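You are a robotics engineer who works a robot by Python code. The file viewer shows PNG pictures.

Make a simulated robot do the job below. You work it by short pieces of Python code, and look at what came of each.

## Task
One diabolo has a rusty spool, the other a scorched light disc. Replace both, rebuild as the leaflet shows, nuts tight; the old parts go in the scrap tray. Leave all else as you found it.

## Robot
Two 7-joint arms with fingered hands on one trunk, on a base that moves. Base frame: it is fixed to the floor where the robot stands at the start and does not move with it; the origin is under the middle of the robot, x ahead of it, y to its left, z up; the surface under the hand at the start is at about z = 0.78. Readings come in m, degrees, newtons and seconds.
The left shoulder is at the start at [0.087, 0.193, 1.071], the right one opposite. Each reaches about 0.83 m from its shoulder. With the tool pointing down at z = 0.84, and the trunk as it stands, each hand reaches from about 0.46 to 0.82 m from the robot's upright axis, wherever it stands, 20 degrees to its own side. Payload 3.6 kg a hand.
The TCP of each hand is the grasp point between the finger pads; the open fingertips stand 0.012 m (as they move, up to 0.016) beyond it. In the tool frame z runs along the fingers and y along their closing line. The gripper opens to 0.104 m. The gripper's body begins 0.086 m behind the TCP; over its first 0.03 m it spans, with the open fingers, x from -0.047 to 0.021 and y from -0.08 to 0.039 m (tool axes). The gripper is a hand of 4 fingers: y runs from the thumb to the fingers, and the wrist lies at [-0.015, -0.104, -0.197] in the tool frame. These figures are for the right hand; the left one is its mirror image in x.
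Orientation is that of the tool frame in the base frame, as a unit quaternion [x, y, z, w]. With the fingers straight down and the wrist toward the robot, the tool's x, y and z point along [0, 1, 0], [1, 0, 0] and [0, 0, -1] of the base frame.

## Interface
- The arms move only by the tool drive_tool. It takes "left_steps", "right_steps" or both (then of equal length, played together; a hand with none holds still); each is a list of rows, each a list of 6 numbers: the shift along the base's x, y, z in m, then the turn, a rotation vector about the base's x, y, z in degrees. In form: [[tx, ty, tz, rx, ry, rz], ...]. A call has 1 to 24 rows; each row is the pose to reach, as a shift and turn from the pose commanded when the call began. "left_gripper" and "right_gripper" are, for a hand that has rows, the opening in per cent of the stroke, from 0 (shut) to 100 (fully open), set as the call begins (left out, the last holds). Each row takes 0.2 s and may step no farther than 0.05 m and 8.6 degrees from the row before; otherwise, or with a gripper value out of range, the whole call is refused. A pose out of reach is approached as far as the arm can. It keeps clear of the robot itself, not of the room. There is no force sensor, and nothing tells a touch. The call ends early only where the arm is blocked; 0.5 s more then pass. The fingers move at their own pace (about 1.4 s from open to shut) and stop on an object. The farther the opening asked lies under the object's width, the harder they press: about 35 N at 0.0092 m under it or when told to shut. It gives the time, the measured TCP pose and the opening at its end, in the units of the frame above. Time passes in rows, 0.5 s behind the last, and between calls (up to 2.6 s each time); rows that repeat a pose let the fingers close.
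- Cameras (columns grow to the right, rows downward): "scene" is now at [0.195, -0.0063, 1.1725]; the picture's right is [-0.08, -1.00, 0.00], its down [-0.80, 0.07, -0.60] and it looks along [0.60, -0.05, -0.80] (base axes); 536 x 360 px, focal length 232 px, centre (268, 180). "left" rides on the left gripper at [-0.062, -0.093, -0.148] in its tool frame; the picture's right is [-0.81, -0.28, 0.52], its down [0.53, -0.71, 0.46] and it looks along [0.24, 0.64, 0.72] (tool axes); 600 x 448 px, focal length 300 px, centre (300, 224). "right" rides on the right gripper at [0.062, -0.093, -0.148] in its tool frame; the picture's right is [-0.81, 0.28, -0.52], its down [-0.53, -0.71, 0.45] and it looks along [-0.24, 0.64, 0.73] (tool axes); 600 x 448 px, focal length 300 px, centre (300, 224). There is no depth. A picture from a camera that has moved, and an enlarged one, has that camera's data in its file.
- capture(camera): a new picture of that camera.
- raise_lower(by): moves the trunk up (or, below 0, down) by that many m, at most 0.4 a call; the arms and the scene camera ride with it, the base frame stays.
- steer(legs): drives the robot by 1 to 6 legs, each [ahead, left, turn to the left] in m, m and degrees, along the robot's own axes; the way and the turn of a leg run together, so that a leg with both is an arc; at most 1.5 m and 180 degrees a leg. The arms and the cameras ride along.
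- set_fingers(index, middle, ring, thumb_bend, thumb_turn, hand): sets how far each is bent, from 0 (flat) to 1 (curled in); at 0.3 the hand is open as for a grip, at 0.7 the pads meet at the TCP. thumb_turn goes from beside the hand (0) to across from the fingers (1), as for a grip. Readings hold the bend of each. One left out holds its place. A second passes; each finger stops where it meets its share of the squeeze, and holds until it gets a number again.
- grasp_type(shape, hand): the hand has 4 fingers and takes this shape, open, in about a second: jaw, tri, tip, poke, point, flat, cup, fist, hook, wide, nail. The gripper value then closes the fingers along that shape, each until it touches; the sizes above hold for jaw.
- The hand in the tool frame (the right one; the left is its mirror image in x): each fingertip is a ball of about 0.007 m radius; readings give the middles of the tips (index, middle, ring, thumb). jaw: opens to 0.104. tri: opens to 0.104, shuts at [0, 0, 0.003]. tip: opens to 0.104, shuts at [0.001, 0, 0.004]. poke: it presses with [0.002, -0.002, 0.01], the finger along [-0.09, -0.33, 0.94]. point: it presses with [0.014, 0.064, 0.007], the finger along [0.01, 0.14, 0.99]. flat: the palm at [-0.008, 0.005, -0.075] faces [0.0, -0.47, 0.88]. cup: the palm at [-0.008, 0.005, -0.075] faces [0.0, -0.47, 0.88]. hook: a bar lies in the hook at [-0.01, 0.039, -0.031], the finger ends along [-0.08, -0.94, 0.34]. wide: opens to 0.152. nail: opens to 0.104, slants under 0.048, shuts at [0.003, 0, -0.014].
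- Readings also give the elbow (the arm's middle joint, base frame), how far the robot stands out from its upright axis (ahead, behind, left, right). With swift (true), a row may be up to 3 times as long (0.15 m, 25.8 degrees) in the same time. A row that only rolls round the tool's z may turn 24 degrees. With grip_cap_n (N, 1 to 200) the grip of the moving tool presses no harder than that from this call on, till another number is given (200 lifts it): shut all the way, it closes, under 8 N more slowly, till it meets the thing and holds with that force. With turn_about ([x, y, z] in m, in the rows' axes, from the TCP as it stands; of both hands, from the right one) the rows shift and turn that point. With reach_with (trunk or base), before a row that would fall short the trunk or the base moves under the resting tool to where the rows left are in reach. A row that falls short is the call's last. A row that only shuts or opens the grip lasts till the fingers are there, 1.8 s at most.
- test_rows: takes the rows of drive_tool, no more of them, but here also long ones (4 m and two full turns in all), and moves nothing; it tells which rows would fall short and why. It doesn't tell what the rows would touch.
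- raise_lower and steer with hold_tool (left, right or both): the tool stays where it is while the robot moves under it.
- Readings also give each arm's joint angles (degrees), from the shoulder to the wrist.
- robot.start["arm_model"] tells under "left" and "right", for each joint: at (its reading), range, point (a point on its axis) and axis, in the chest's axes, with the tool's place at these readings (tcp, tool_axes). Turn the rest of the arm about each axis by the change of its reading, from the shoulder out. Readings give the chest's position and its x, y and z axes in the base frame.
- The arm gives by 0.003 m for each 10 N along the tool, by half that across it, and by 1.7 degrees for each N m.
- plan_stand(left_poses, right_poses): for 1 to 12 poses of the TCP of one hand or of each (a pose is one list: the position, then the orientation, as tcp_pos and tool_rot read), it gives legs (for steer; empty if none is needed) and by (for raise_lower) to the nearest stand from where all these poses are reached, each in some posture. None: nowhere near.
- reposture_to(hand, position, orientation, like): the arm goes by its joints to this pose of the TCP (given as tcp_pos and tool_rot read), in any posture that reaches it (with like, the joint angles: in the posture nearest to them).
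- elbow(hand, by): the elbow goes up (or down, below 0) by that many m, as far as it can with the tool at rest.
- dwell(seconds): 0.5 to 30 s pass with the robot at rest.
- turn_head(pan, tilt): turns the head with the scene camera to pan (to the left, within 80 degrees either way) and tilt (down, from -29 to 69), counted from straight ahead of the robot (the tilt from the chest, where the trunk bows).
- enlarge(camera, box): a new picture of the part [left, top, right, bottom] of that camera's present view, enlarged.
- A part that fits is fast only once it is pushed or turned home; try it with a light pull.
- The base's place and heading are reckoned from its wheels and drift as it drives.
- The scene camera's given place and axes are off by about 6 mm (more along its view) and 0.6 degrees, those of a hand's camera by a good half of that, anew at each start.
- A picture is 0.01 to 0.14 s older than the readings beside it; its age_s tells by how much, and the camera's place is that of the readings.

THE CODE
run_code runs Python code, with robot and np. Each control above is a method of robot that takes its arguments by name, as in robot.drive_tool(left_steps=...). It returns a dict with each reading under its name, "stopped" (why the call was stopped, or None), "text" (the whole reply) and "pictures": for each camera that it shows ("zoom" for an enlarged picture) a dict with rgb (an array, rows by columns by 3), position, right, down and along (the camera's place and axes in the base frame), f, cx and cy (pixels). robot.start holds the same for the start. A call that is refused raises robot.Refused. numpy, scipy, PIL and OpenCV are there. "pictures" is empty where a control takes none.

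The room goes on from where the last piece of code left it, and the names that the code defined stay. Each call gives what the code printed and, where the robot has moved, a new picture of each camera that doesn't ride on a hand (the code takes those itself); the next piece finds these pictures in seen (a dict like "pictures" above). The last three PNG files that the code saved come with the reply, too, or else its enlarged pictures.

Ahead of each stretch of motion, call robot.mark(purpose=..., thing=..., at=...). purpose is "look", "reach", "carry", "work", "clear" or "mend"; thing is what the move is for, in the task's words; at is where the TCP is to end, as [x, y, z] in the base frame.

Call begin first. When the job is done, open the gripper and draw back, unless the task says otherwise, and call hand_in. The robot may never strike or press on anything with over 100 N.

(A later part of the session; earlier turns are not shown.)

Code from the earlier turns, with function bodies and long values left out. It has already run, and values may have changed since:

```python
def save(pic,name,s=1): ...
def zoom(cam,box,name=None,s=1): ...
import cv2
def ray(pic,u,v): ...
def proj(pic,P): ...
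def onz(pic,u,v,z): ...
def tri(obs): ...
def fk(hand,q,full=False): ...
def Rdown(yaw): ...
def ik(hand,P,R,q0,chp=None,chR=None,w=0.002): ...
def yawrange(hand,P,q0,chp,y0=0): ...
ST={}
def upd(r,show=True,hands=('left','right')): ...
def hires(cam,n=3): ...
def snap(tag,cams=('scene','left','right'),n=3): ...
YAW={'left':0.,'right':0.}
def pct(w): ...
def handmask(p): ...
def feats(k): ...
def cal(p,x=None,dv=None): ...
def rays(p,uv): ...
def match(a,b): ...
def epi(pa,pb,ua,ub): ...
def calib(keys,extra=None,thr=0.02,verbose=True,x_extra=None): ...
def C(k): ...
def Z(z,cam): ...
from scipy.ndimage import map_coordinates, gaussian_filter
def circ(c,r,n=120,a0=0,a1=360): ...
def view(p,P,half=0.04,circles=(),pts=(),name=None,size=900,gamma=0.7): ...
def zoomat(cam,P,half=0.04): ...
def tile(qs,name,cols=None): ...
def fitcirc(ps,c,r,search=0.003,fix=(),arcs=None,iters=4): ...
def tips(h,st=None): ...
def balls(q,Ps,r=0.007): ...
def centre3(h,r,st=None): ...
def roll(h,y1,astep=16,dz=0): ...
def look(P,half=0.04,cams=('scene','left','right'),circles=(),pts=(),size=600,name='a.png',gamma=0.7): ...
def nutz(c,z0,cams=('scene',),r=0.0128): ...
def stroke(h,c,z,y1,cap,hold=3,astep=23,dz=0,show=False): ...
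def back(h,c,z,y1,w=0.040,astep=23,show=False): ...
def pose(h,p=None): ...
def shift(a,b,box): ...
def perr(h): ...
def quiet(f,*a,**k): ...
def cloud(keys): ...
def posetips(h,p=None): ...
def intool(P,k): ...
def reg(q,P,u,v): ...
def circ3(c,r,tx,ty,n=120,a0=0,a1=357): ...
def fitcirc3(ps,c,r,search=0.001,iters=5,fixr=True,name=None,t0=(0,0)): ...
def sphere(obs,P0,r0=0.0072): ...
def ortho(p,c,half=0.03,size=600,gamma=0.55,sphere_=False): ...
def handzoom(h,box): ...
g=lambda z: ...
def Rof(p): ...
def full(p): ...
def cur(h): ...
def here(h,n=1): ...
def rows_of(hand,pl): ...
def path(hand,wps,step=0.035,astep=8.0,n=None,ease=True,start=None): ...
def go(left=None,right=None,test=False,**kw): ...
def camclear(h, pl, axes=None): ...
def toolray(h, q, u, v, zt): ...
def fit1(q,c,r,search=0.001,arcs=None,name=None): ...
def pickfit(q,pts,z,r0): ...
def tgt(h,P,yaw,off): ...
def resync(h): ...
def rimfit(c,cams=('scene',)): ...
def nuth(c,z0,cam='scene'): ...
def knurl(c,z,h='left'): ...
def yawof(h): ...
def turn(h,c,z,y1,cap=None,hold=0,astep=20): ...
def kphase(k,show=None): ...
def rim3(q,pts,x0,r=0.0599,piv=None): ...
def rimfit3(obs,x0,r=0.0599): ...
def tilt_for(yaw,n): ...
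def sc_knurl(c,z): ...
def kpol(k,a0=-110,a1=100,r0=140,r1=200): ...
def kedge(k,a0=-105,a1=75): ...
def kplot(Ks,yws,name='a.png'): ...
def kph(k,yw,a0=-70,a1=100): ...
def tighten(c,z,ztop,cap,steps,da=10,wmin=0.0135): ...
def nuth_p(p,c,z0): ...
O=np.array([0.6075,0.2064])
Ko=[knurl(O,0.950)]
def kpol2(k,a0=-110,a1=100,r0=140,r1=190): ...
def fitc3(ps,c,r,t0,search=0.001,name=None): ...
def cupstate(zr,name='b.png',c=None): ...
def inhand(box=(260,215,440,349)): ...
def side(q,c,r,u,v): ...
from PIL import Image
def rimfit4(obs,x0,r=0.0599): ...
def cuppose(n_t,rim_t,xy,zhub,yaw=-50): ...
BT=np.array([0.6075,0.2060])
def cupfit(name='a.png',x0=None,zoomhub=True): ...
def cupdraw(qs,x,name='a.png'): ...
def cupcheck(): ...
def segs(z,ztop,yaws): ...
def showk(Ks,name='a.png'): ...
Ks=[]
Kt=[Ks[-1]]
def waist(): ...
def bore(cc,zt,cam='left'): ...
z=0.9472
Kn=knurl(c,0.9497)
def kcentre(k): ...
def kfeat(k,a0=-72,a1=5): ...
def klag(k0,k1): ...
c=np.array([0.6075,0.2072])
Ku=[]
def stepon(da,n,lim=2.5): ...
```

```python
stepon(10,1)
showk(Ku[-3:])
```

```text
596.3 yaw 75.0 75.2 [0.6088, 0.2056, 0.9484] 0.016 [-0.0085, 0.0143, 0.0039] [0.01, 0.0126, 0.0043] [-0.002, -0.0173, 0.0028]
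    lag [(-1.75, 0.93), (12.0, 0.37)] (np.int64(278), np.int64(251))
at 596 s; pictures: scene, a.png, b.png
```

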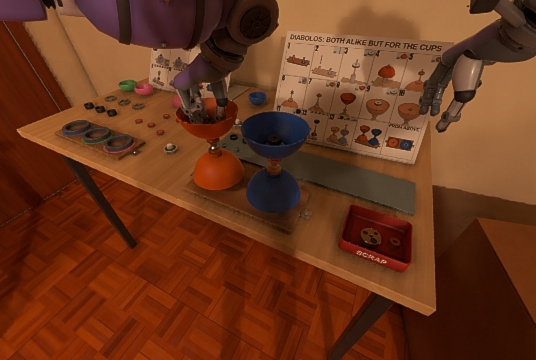

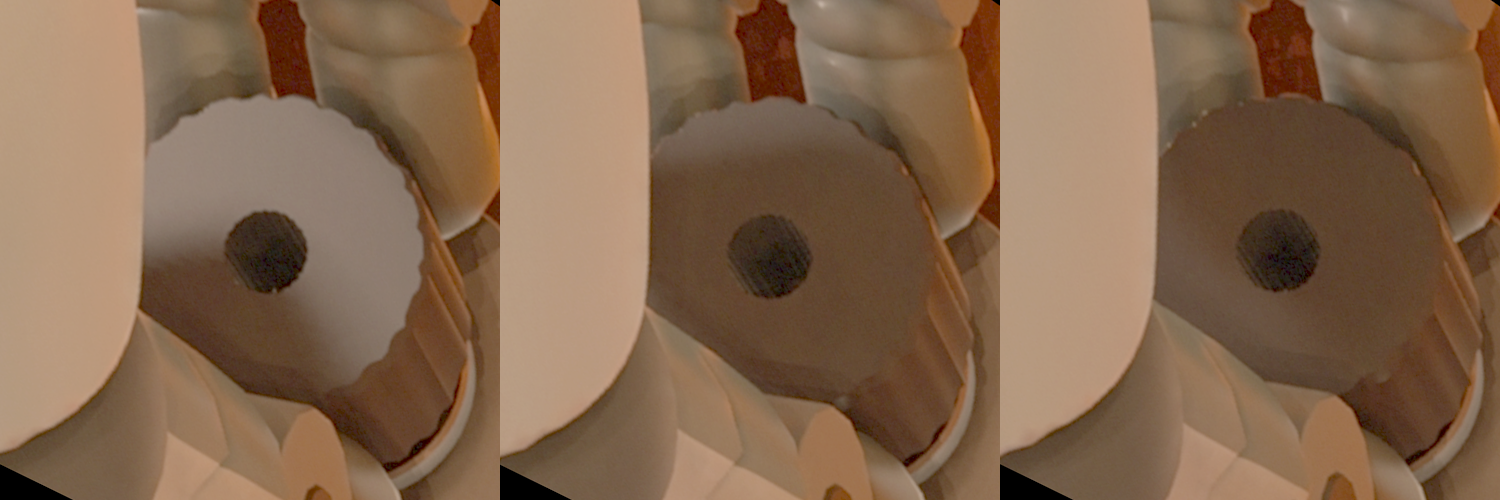

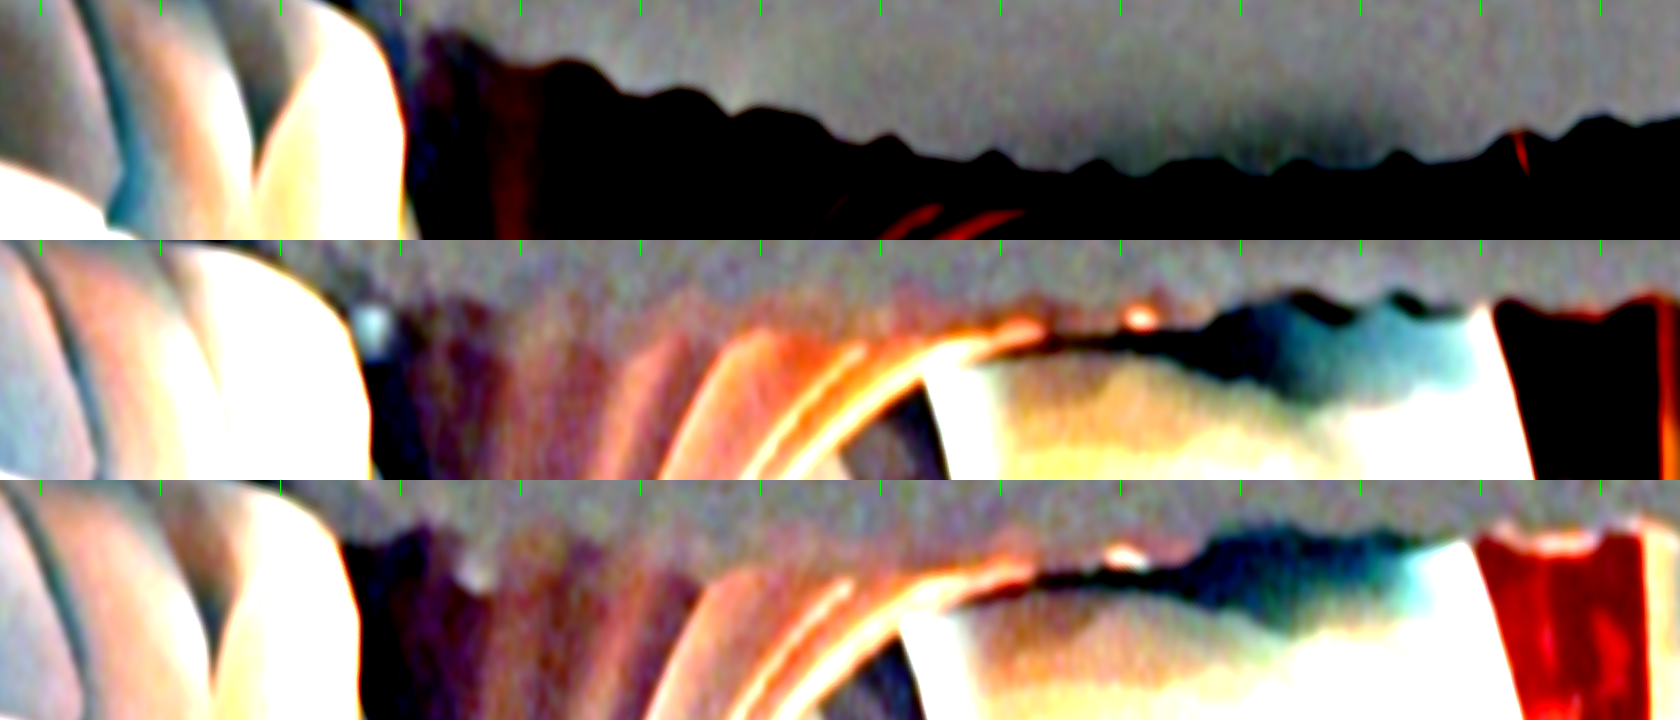

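```python
def avgview(cam,P,half,n=6,size=900):
    acc=0
    for i in range(n):
        z1=cal(zoomat(cam,np.array(P)+np.random.uniform(-1,1,3)*half*0.08,half*1.1));q=view(z1,P,half,size=size,gamma=1.0);acc=acc+q['rgb'].astype(float)
    q=dict(q);q['f32']=acc/n;return q
def enh(q,s=14,gain=900):
    L=np.log(q['f32'].sum(2)+15);d=gaussian_filter(L,1.2)-gaussian_filter(L,s)
    return np.clip(128+gain*d,0,255).astype(np.uint8)
A1=avgview('scene',[*BT,0.892],0.028);A2=avgview('left',[*BT,0.935],0.035);A3=avgview('left',[*BT,0.95],0.085)
Image.fromarray(np.hstack([enh(A1),enh(A2)])).save('a.png')
Image.fromarray(np.hstack([enh(A3,gain=1800)])).save('b.png')
```

```text
at 596 s; pictures: a.png, b.png
```

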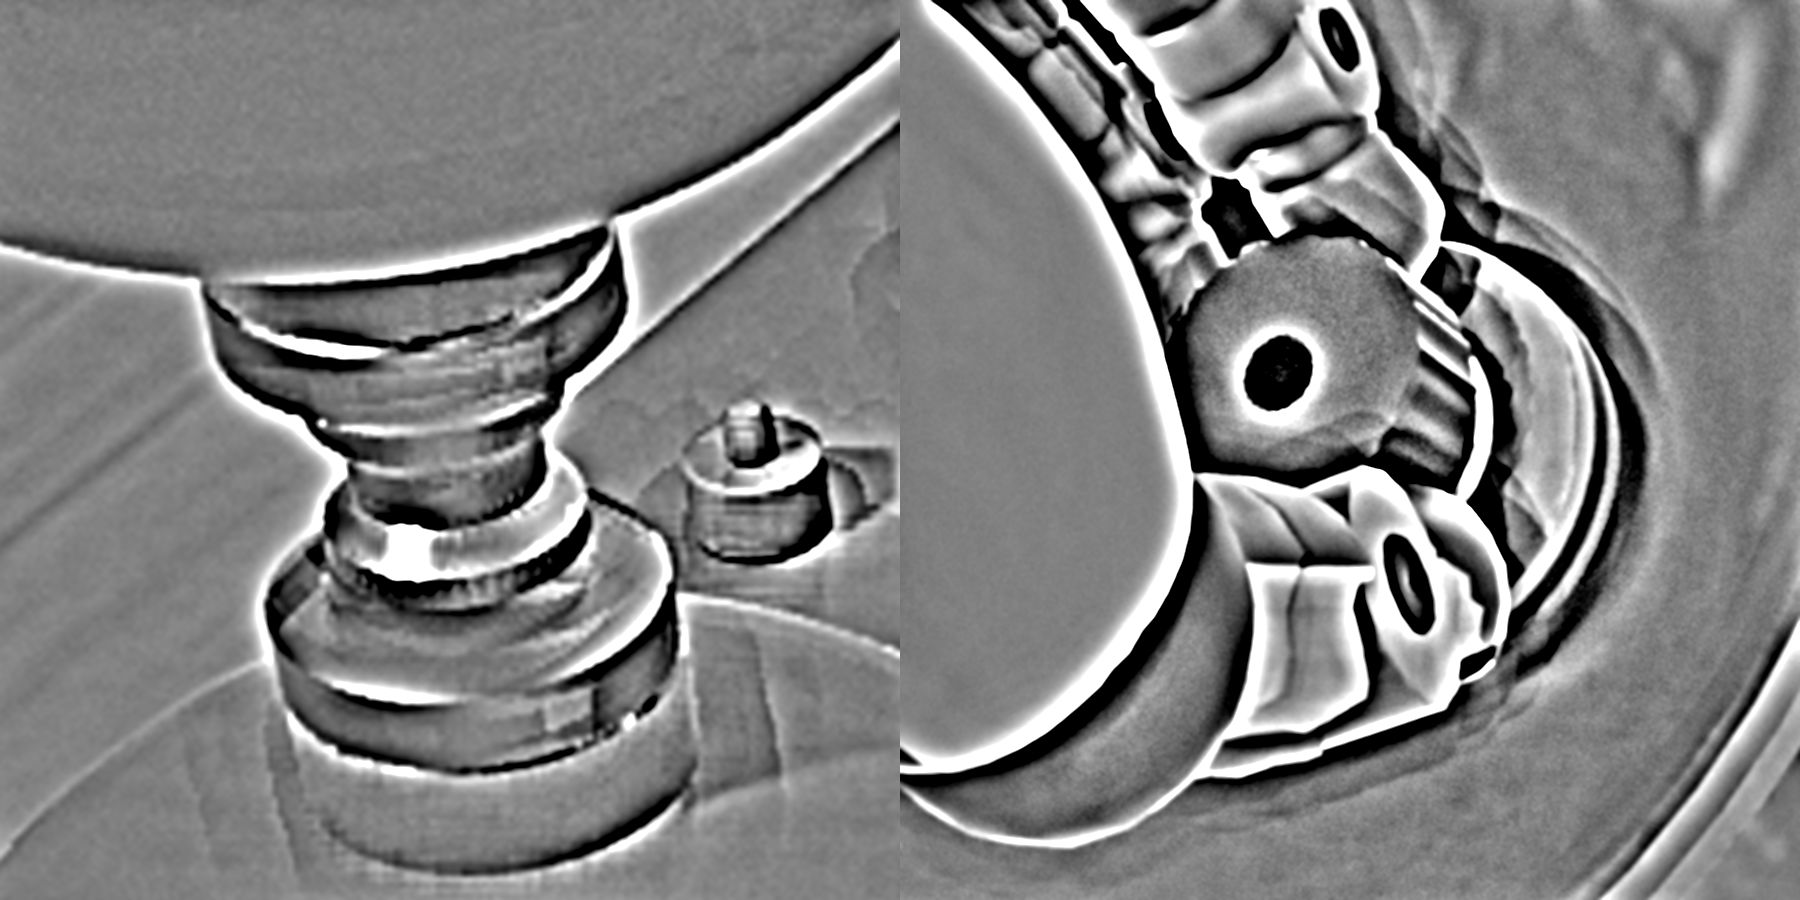

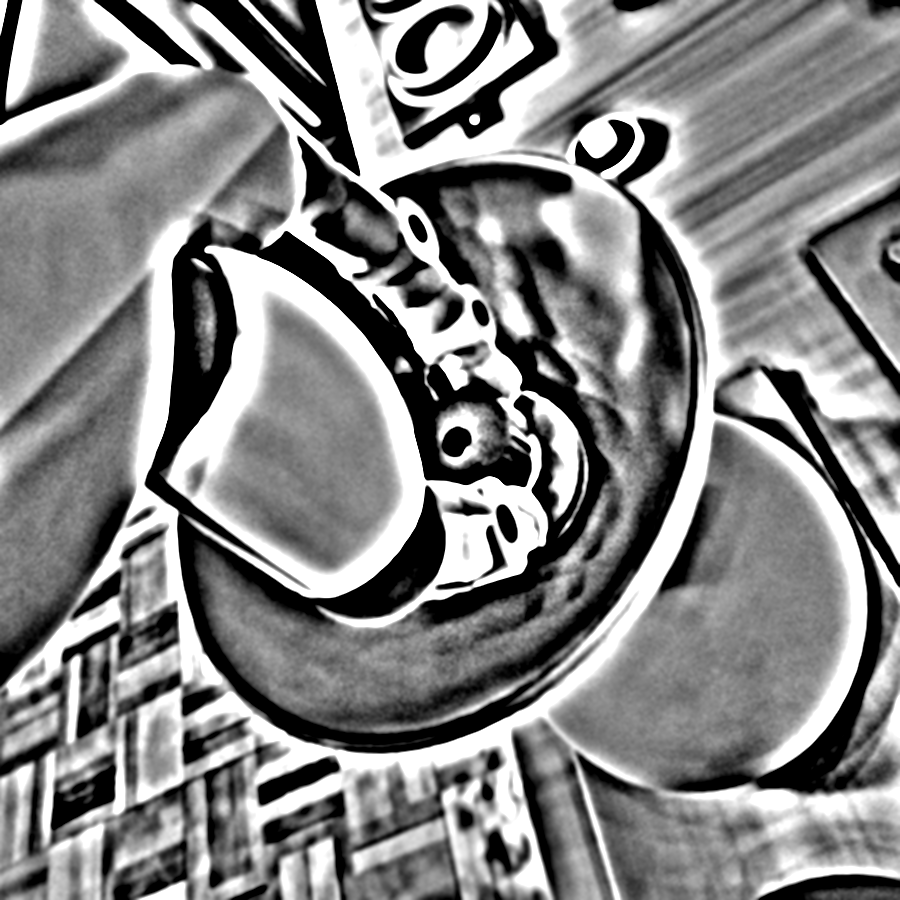

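```python
def rimstrip(cc=None,span=45):
    Pl,Rl=pose('left');cam=Pl+Rl@np.array([-0.062,-0.093,-0.148])
    cc=np.array(O if cc is None else cc)
    a0=np.degrees(np.arctan2(cam[1]-cc[1],cam[0]-cc[0]))
    Pn=np.r_[cc+0.06*np.array([np.cos(np.radians(a0)),np.sin(np.radians(a0))]),0.9706]
    acc=0
    a=np.radians(a0+np.arange(-span,span,0.05));rr=np.arange(0.052,0.068,0.00005)
    A,RR=np.meshgrid(a,rr);W=np.stack([cc[0]+RR*np.cos(A),cc[1]+RR*np.sin(A),0*A+0.9706],-1)
    for i in range(4):
        z1=cal(zoomat('left',Pn+np.random.uniform(-1,1,3)*0.002,0.04))
        uv=proj(z1,W.reshape(-1,3)).reshape(*A.shape,2).astype(np.float32)
        acc=acc+cv2.remap(z1['rgb'],uv[...,0]-.5,uv[...,1]-.5,cv2.INTER_CUBIC).astype(float)
    L=np.log(acc.sum(2)/4+15);L=gaussian_filter(L,(6,3));d=np.gradient(L,axis=1);d-=gaussian_filter(d,(0,60))
    im=np.clip(128+d*60000,0,255).astype(np.uint8);im=np.stack([im]*3,-1)
    for t in range(int(np.ceil((a0-span)/10)*10),int(a0+span),10):
        u=int((t-a0+span)/0.05);cv2.line(im,(u,0),(u,25),(0,255,0),2);cv2.putText(im,str(t),(u+4,22),0,0.7,(0,255,0),2)
    return dict(a0=a0,im=im,rgb=(acc/4).astype(np.uint8))
S1_=rimstrip();Image.fromarray(np.vstack([S1_['rgb'],S1_['im']])).save('a.png');print(S1_['a0'])
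```

```text
-70.45180215445808
at 596 s; pictures: a.png
```

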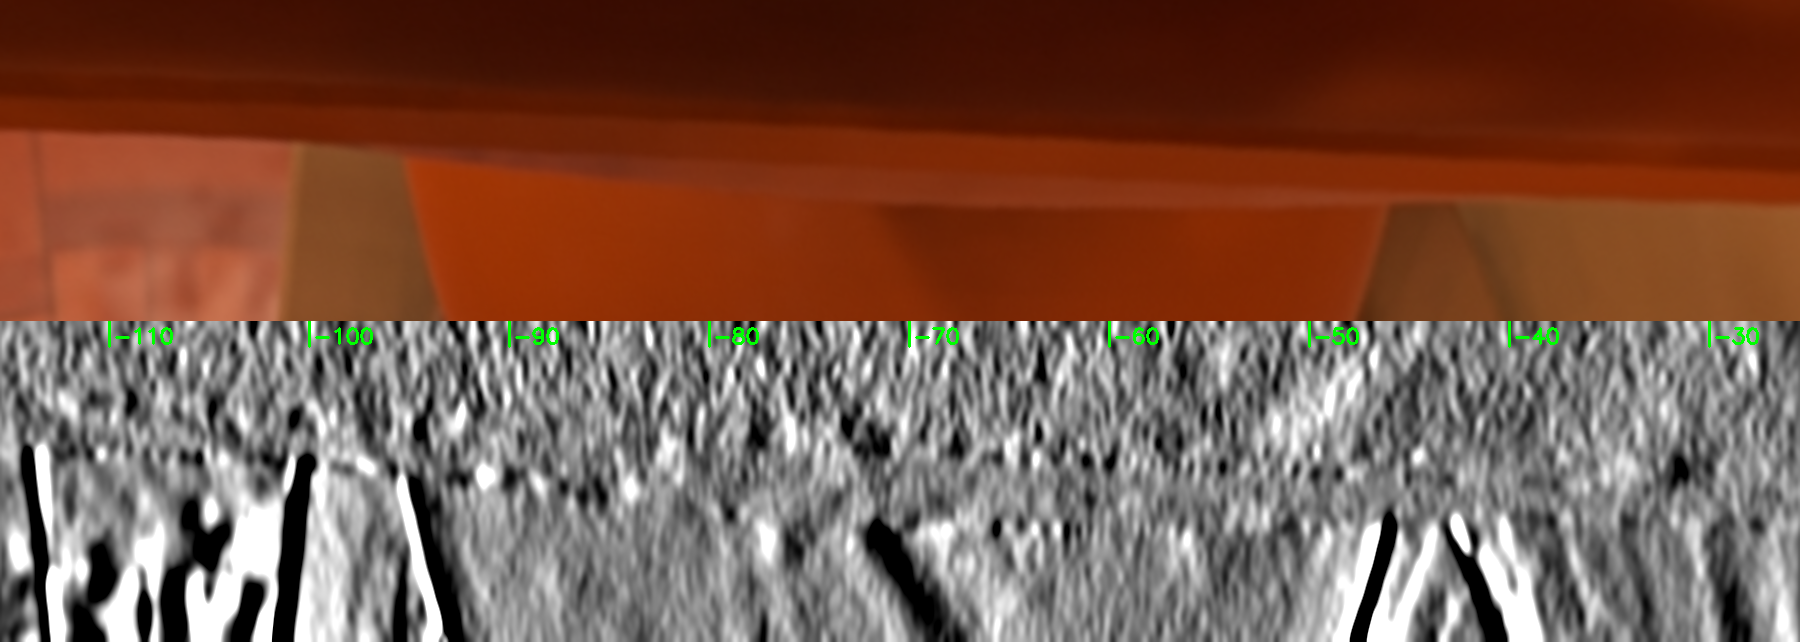

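```python
stepon(17,5,lim=4)
showk(Ku[-4:])
```

```text
597.0 yaw 58.0 58.3 [0.608, 0.2055, 0.9483] 0.0159 [-0.0085, 0.0143, 0.0039] [0.0093, 0.0133, 0.0043] [-0.0015, -0.0184, 0.0026]
    lag [(0.25, 0.92), (15.5, 0.32)] (np.int64(283), np.int64(246))
597.8 yaw 41.0 41.1 [0.6083, 0.2054, 0.9484] 0.016 [-0.0085, 0.0143, 0.0039] [0.0093, 0.0133, 0.0043] [-0.0015, -0.0184, 0.0026]
    lag [(-0.5, 0.95), (12.5, 0.29)] (np.int64(292), np.int64(255))
599.2 yaw 24.0 24.4 [0.6082, 0.2051, 0.9482] 0.0168 [-0.0091, 0.0152, 0.0039] [0.0093, 0.0133, 0.0043] [-0.001, -0.0178, 0.0027]
    lag [(1.25, 0.8), (15.0, 0.36)] (np.int64(265), np.int64(242))
599.8 yaw 7.0 7.5 [0.6069, 0.2059, 0.9477] 0.0168 [-0.0091, 0.0152, 0.0039] [0.0093, 0.0133, 0.0043] [-0.001, -0.0178, 0.0027]
    lag [(2.0, 0.89), (16.5, 0.57)] (np.int64(280), np.int64(244))
600.4 yaw -10.0 -9.5 [0.6071, 0.2061, 0.9477] 0.0169 [-0.0086, 0.0146, 0.0037] [0.0093, 0.0133, 0.0043] [-0.0023, -0.0188, 0.0013]
    lag [(4.0, 0.83), (18.0, 0.51)] (np.int64(279), np.int64(229))
at 600 s; pictures: scene, a.png, b.png
```

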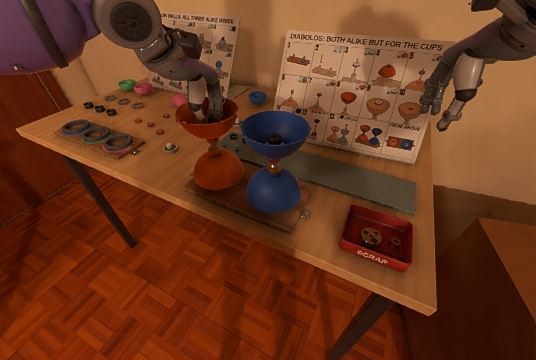

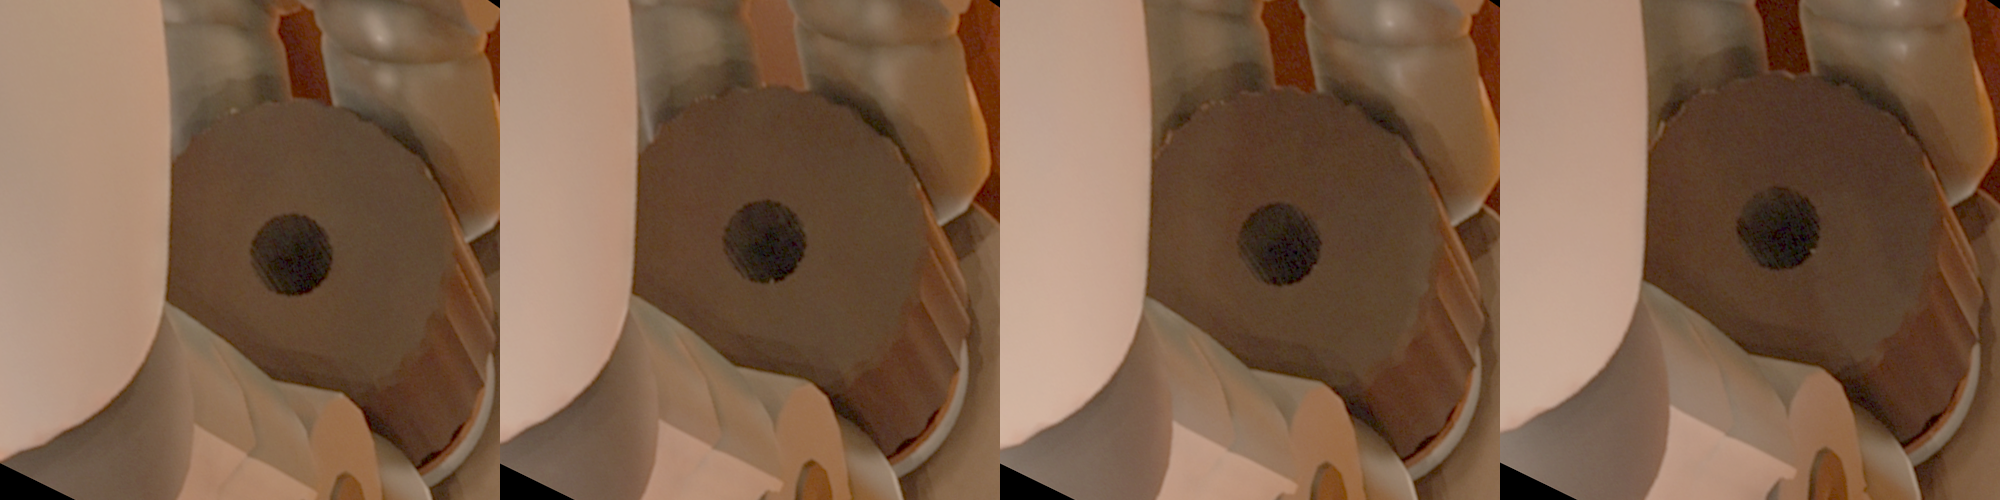

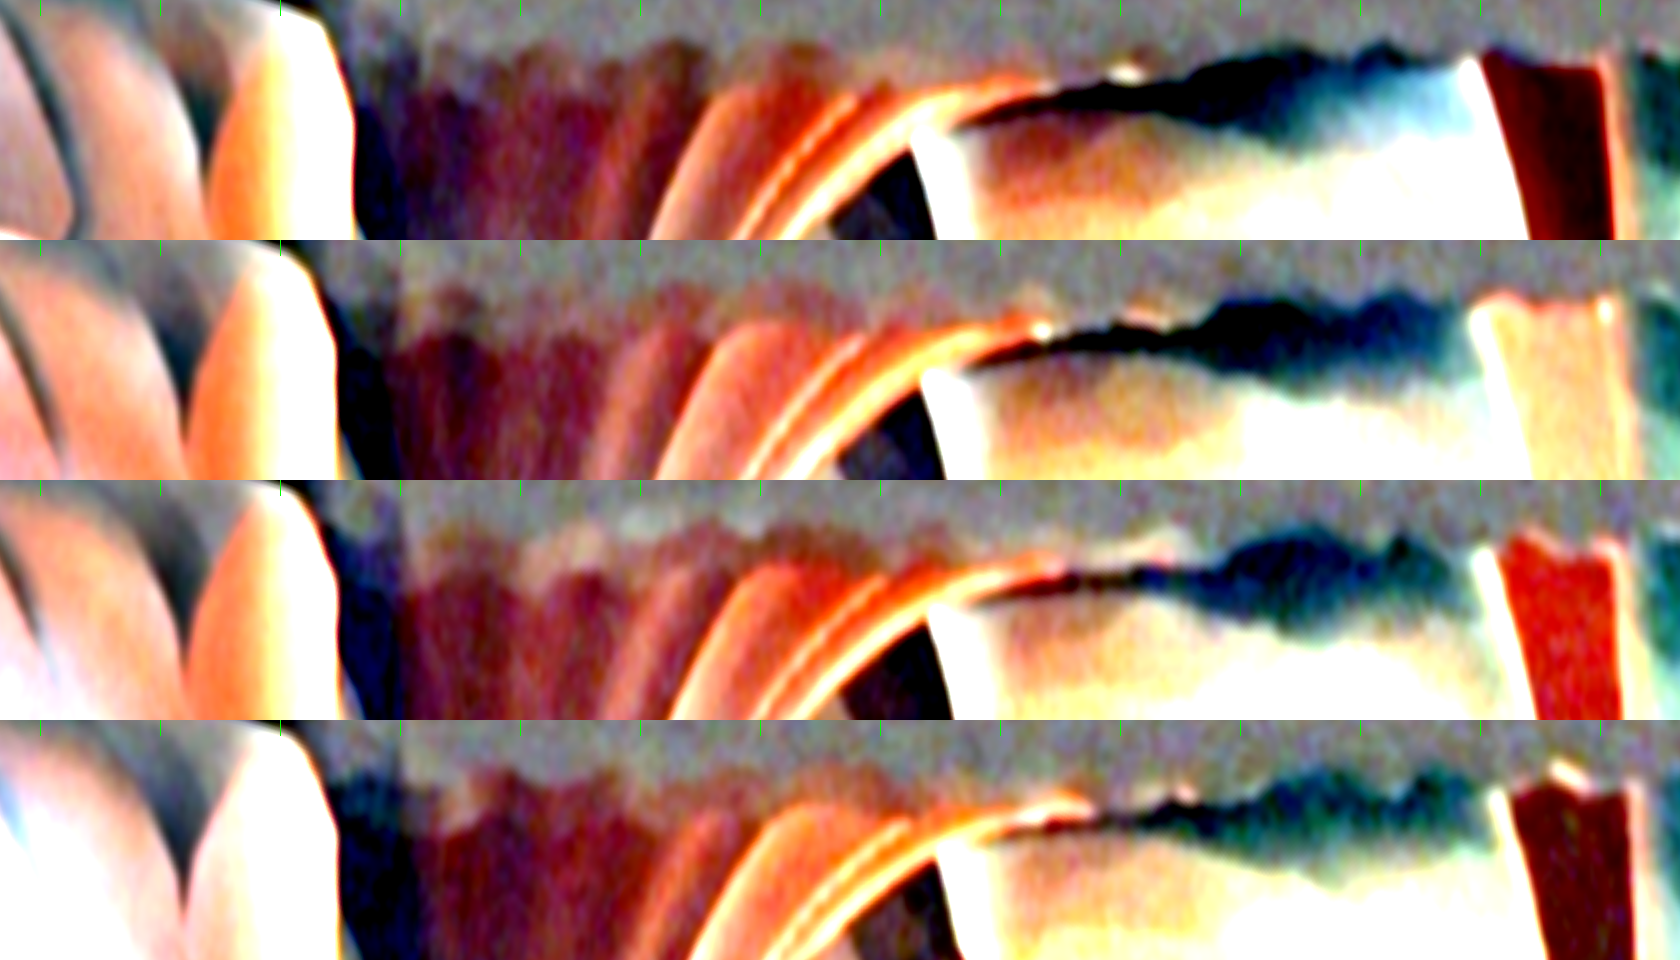

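```python
stepon(10,1,lim=4)
showk(Ku[-3:])
```

```text
601.0 yaw -20.0 -19.8 [0.6066, 0.2054, 0.9478] 0.0169 [-0.0086, 0.0146, 0.0037] [0.0093, 0.0133, 0.0043] [-0.0008, -0.0178, 0.0018]
    lag [(-0.5, 0.92), (13.75, 0.28)] (np.int64(279), np.int64(256))
at 601 s; pictures: scene, a.png, b.png
```

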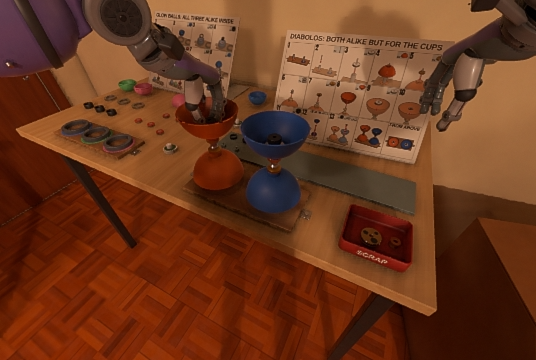

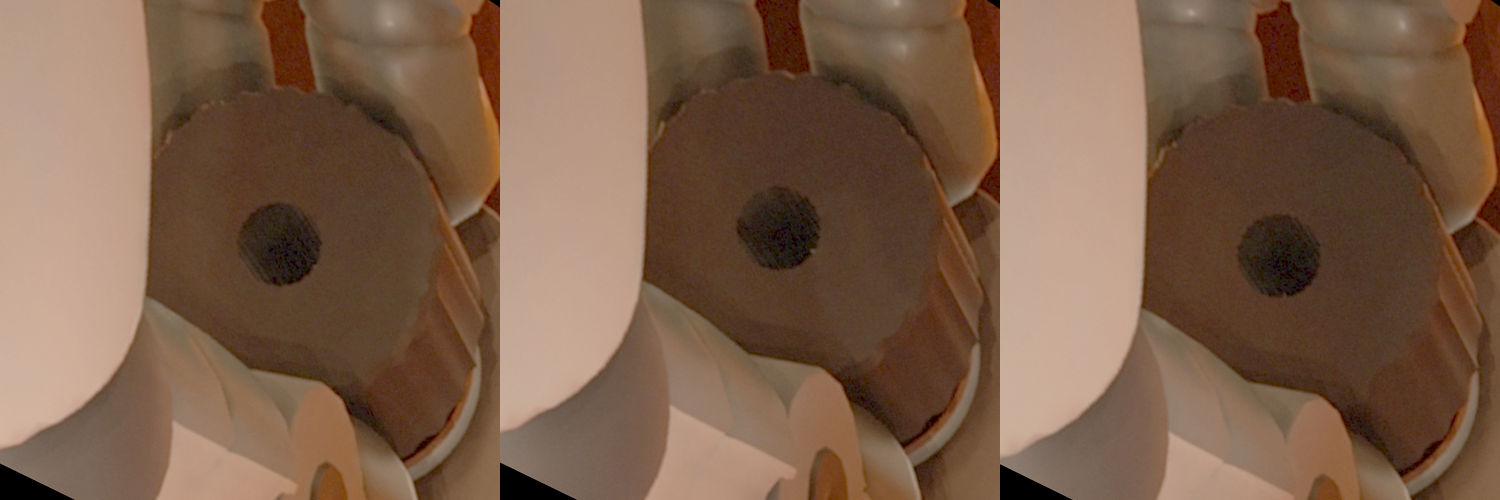

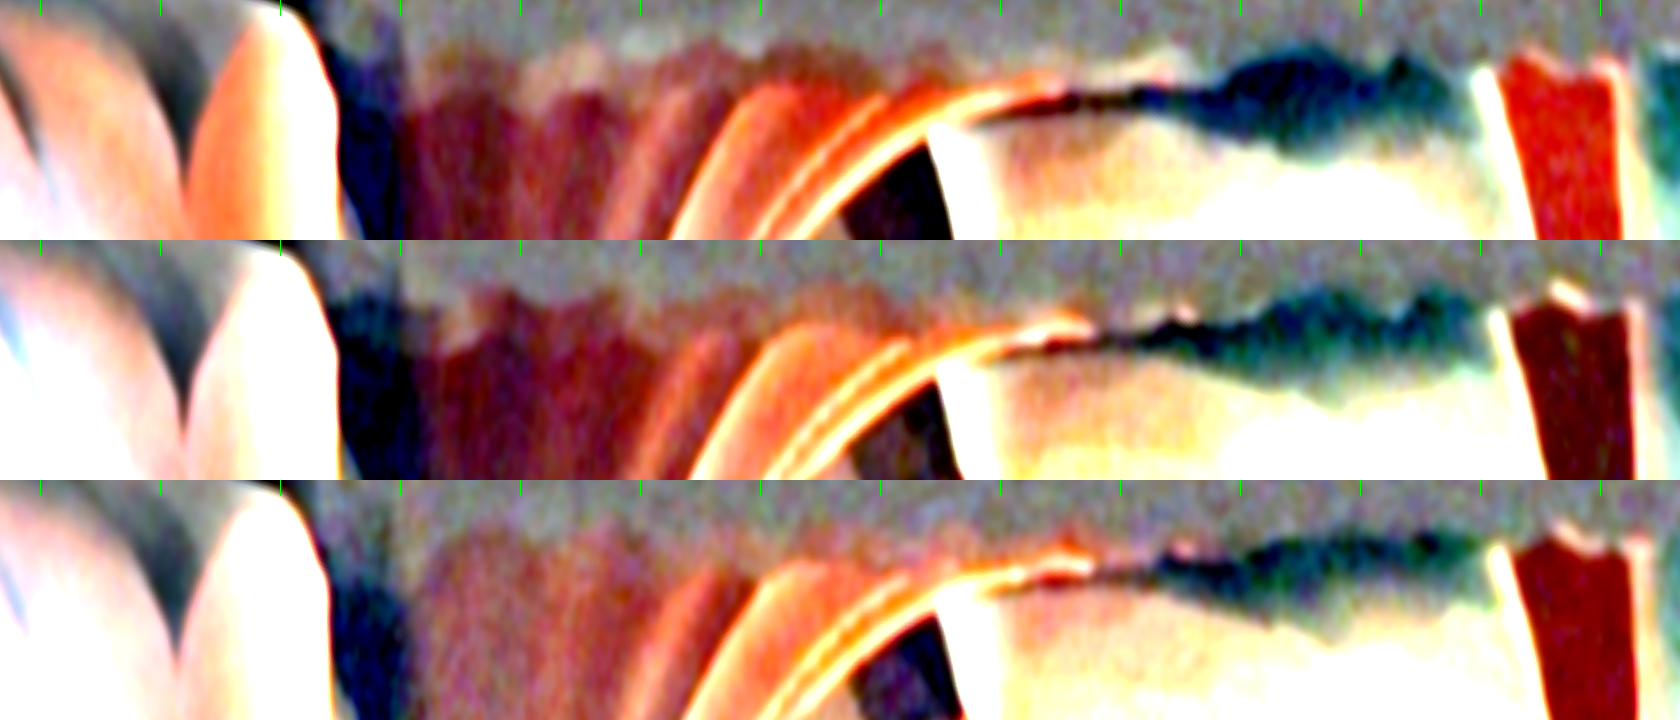

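```python
s=robot.capture(camera='scene')['pictures']['scene']
z1=robot.enlarge(camera='scene',box=[275,35,365,95])['pictures']['zoom']
Image.fromarray((255*(z1['rgb']/255.)**0.6).astype(np.uint8)).resize((1608,1080),Image.LANCZOS).save('a.png')
r=robot.capture(camera='right')['pictures']['right'];Image.fromarray((255*(r['rgb']/255.)**0.6).astype(np.uint8)).resize((1200,896),Image.LANCZOS).save('b.png')
```

```text
at 601 s; pictures: a.png, b.png
```

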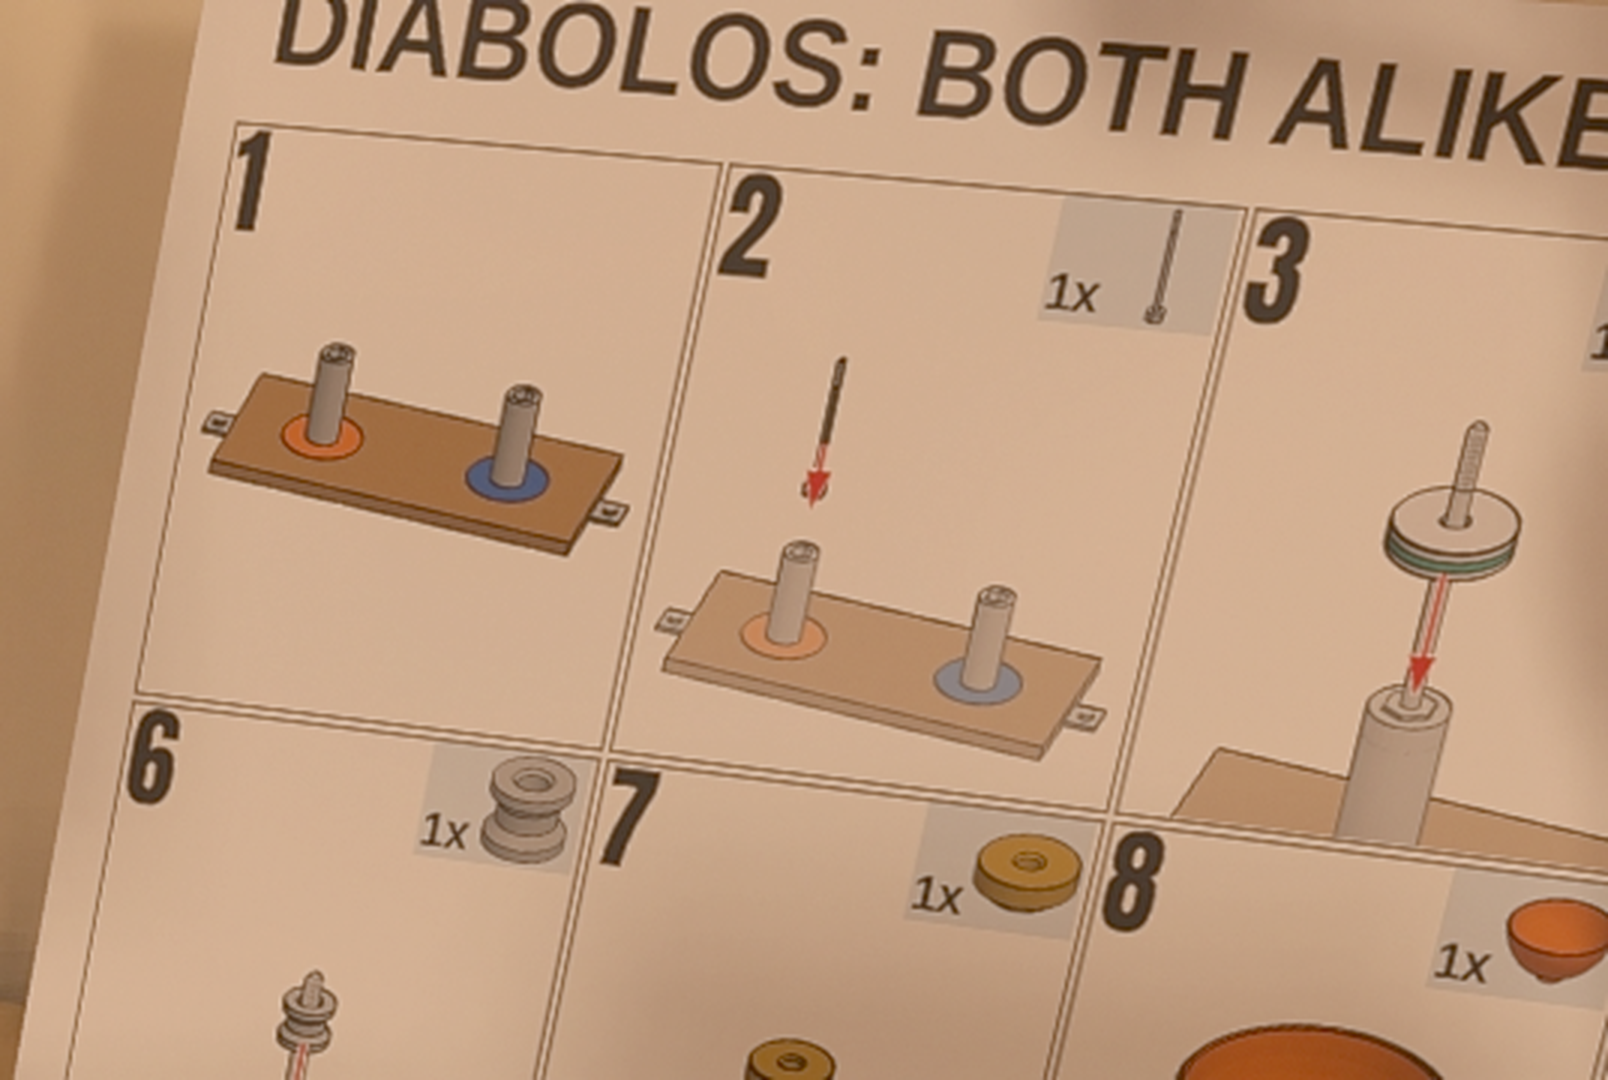

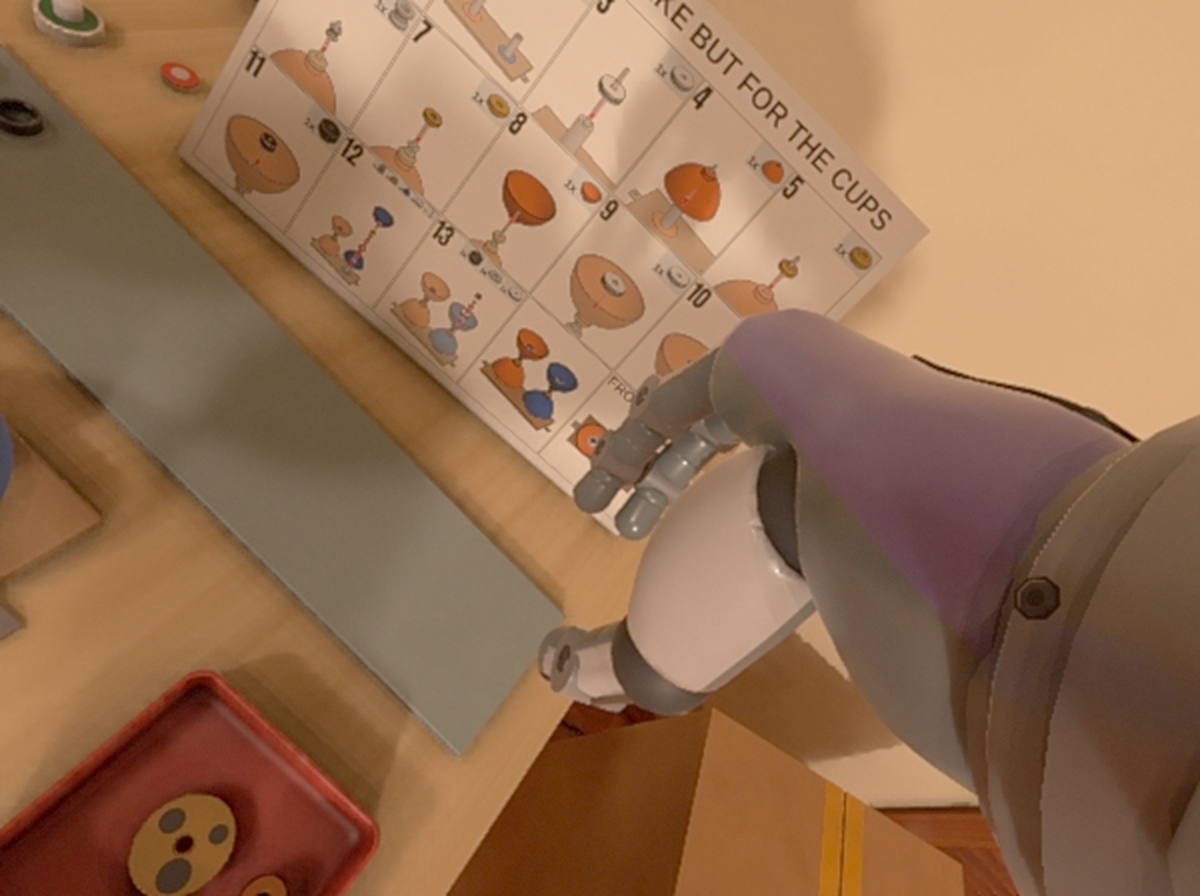

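```python
def kcrop(k,sc=4):
    cu,cv_=kcentre(k)
    M=np.array([[sc,0,-(cu+90)*sc],[0,sc,-(cv_+70)*sc]],float)
    im=cv2.warpAffine(k['ov'],M,(150*sc,190*sc),flags=cv2.INTER_CUBIC)
    im=(255*np.clip(im/170.,0,1)**0.75).astype(np.uint8)
    for x in range(0,150,25): im[::4,x*sc]=(0,255,0)
    for y in range(0,190,25): im[y*sc,::4]=(0,255,0)
    return im
Image.fromarray(np.vstack([np.hstack([kcrop(k) for k in (Ks[2],Kt[1],Kt[2])]),np.hstack([kcrop(k) for k in (Ku[5],Ku[7],Ku[8])])])).save('a.png')
Image.fromarray(np.hstack([kcrop(k) for k in (Ko[0],Ko[1],Kt[5])])).save('b.png')
print(len(Ku))
```

```text
9
at 601 s; pictures: a.png, b.png
```

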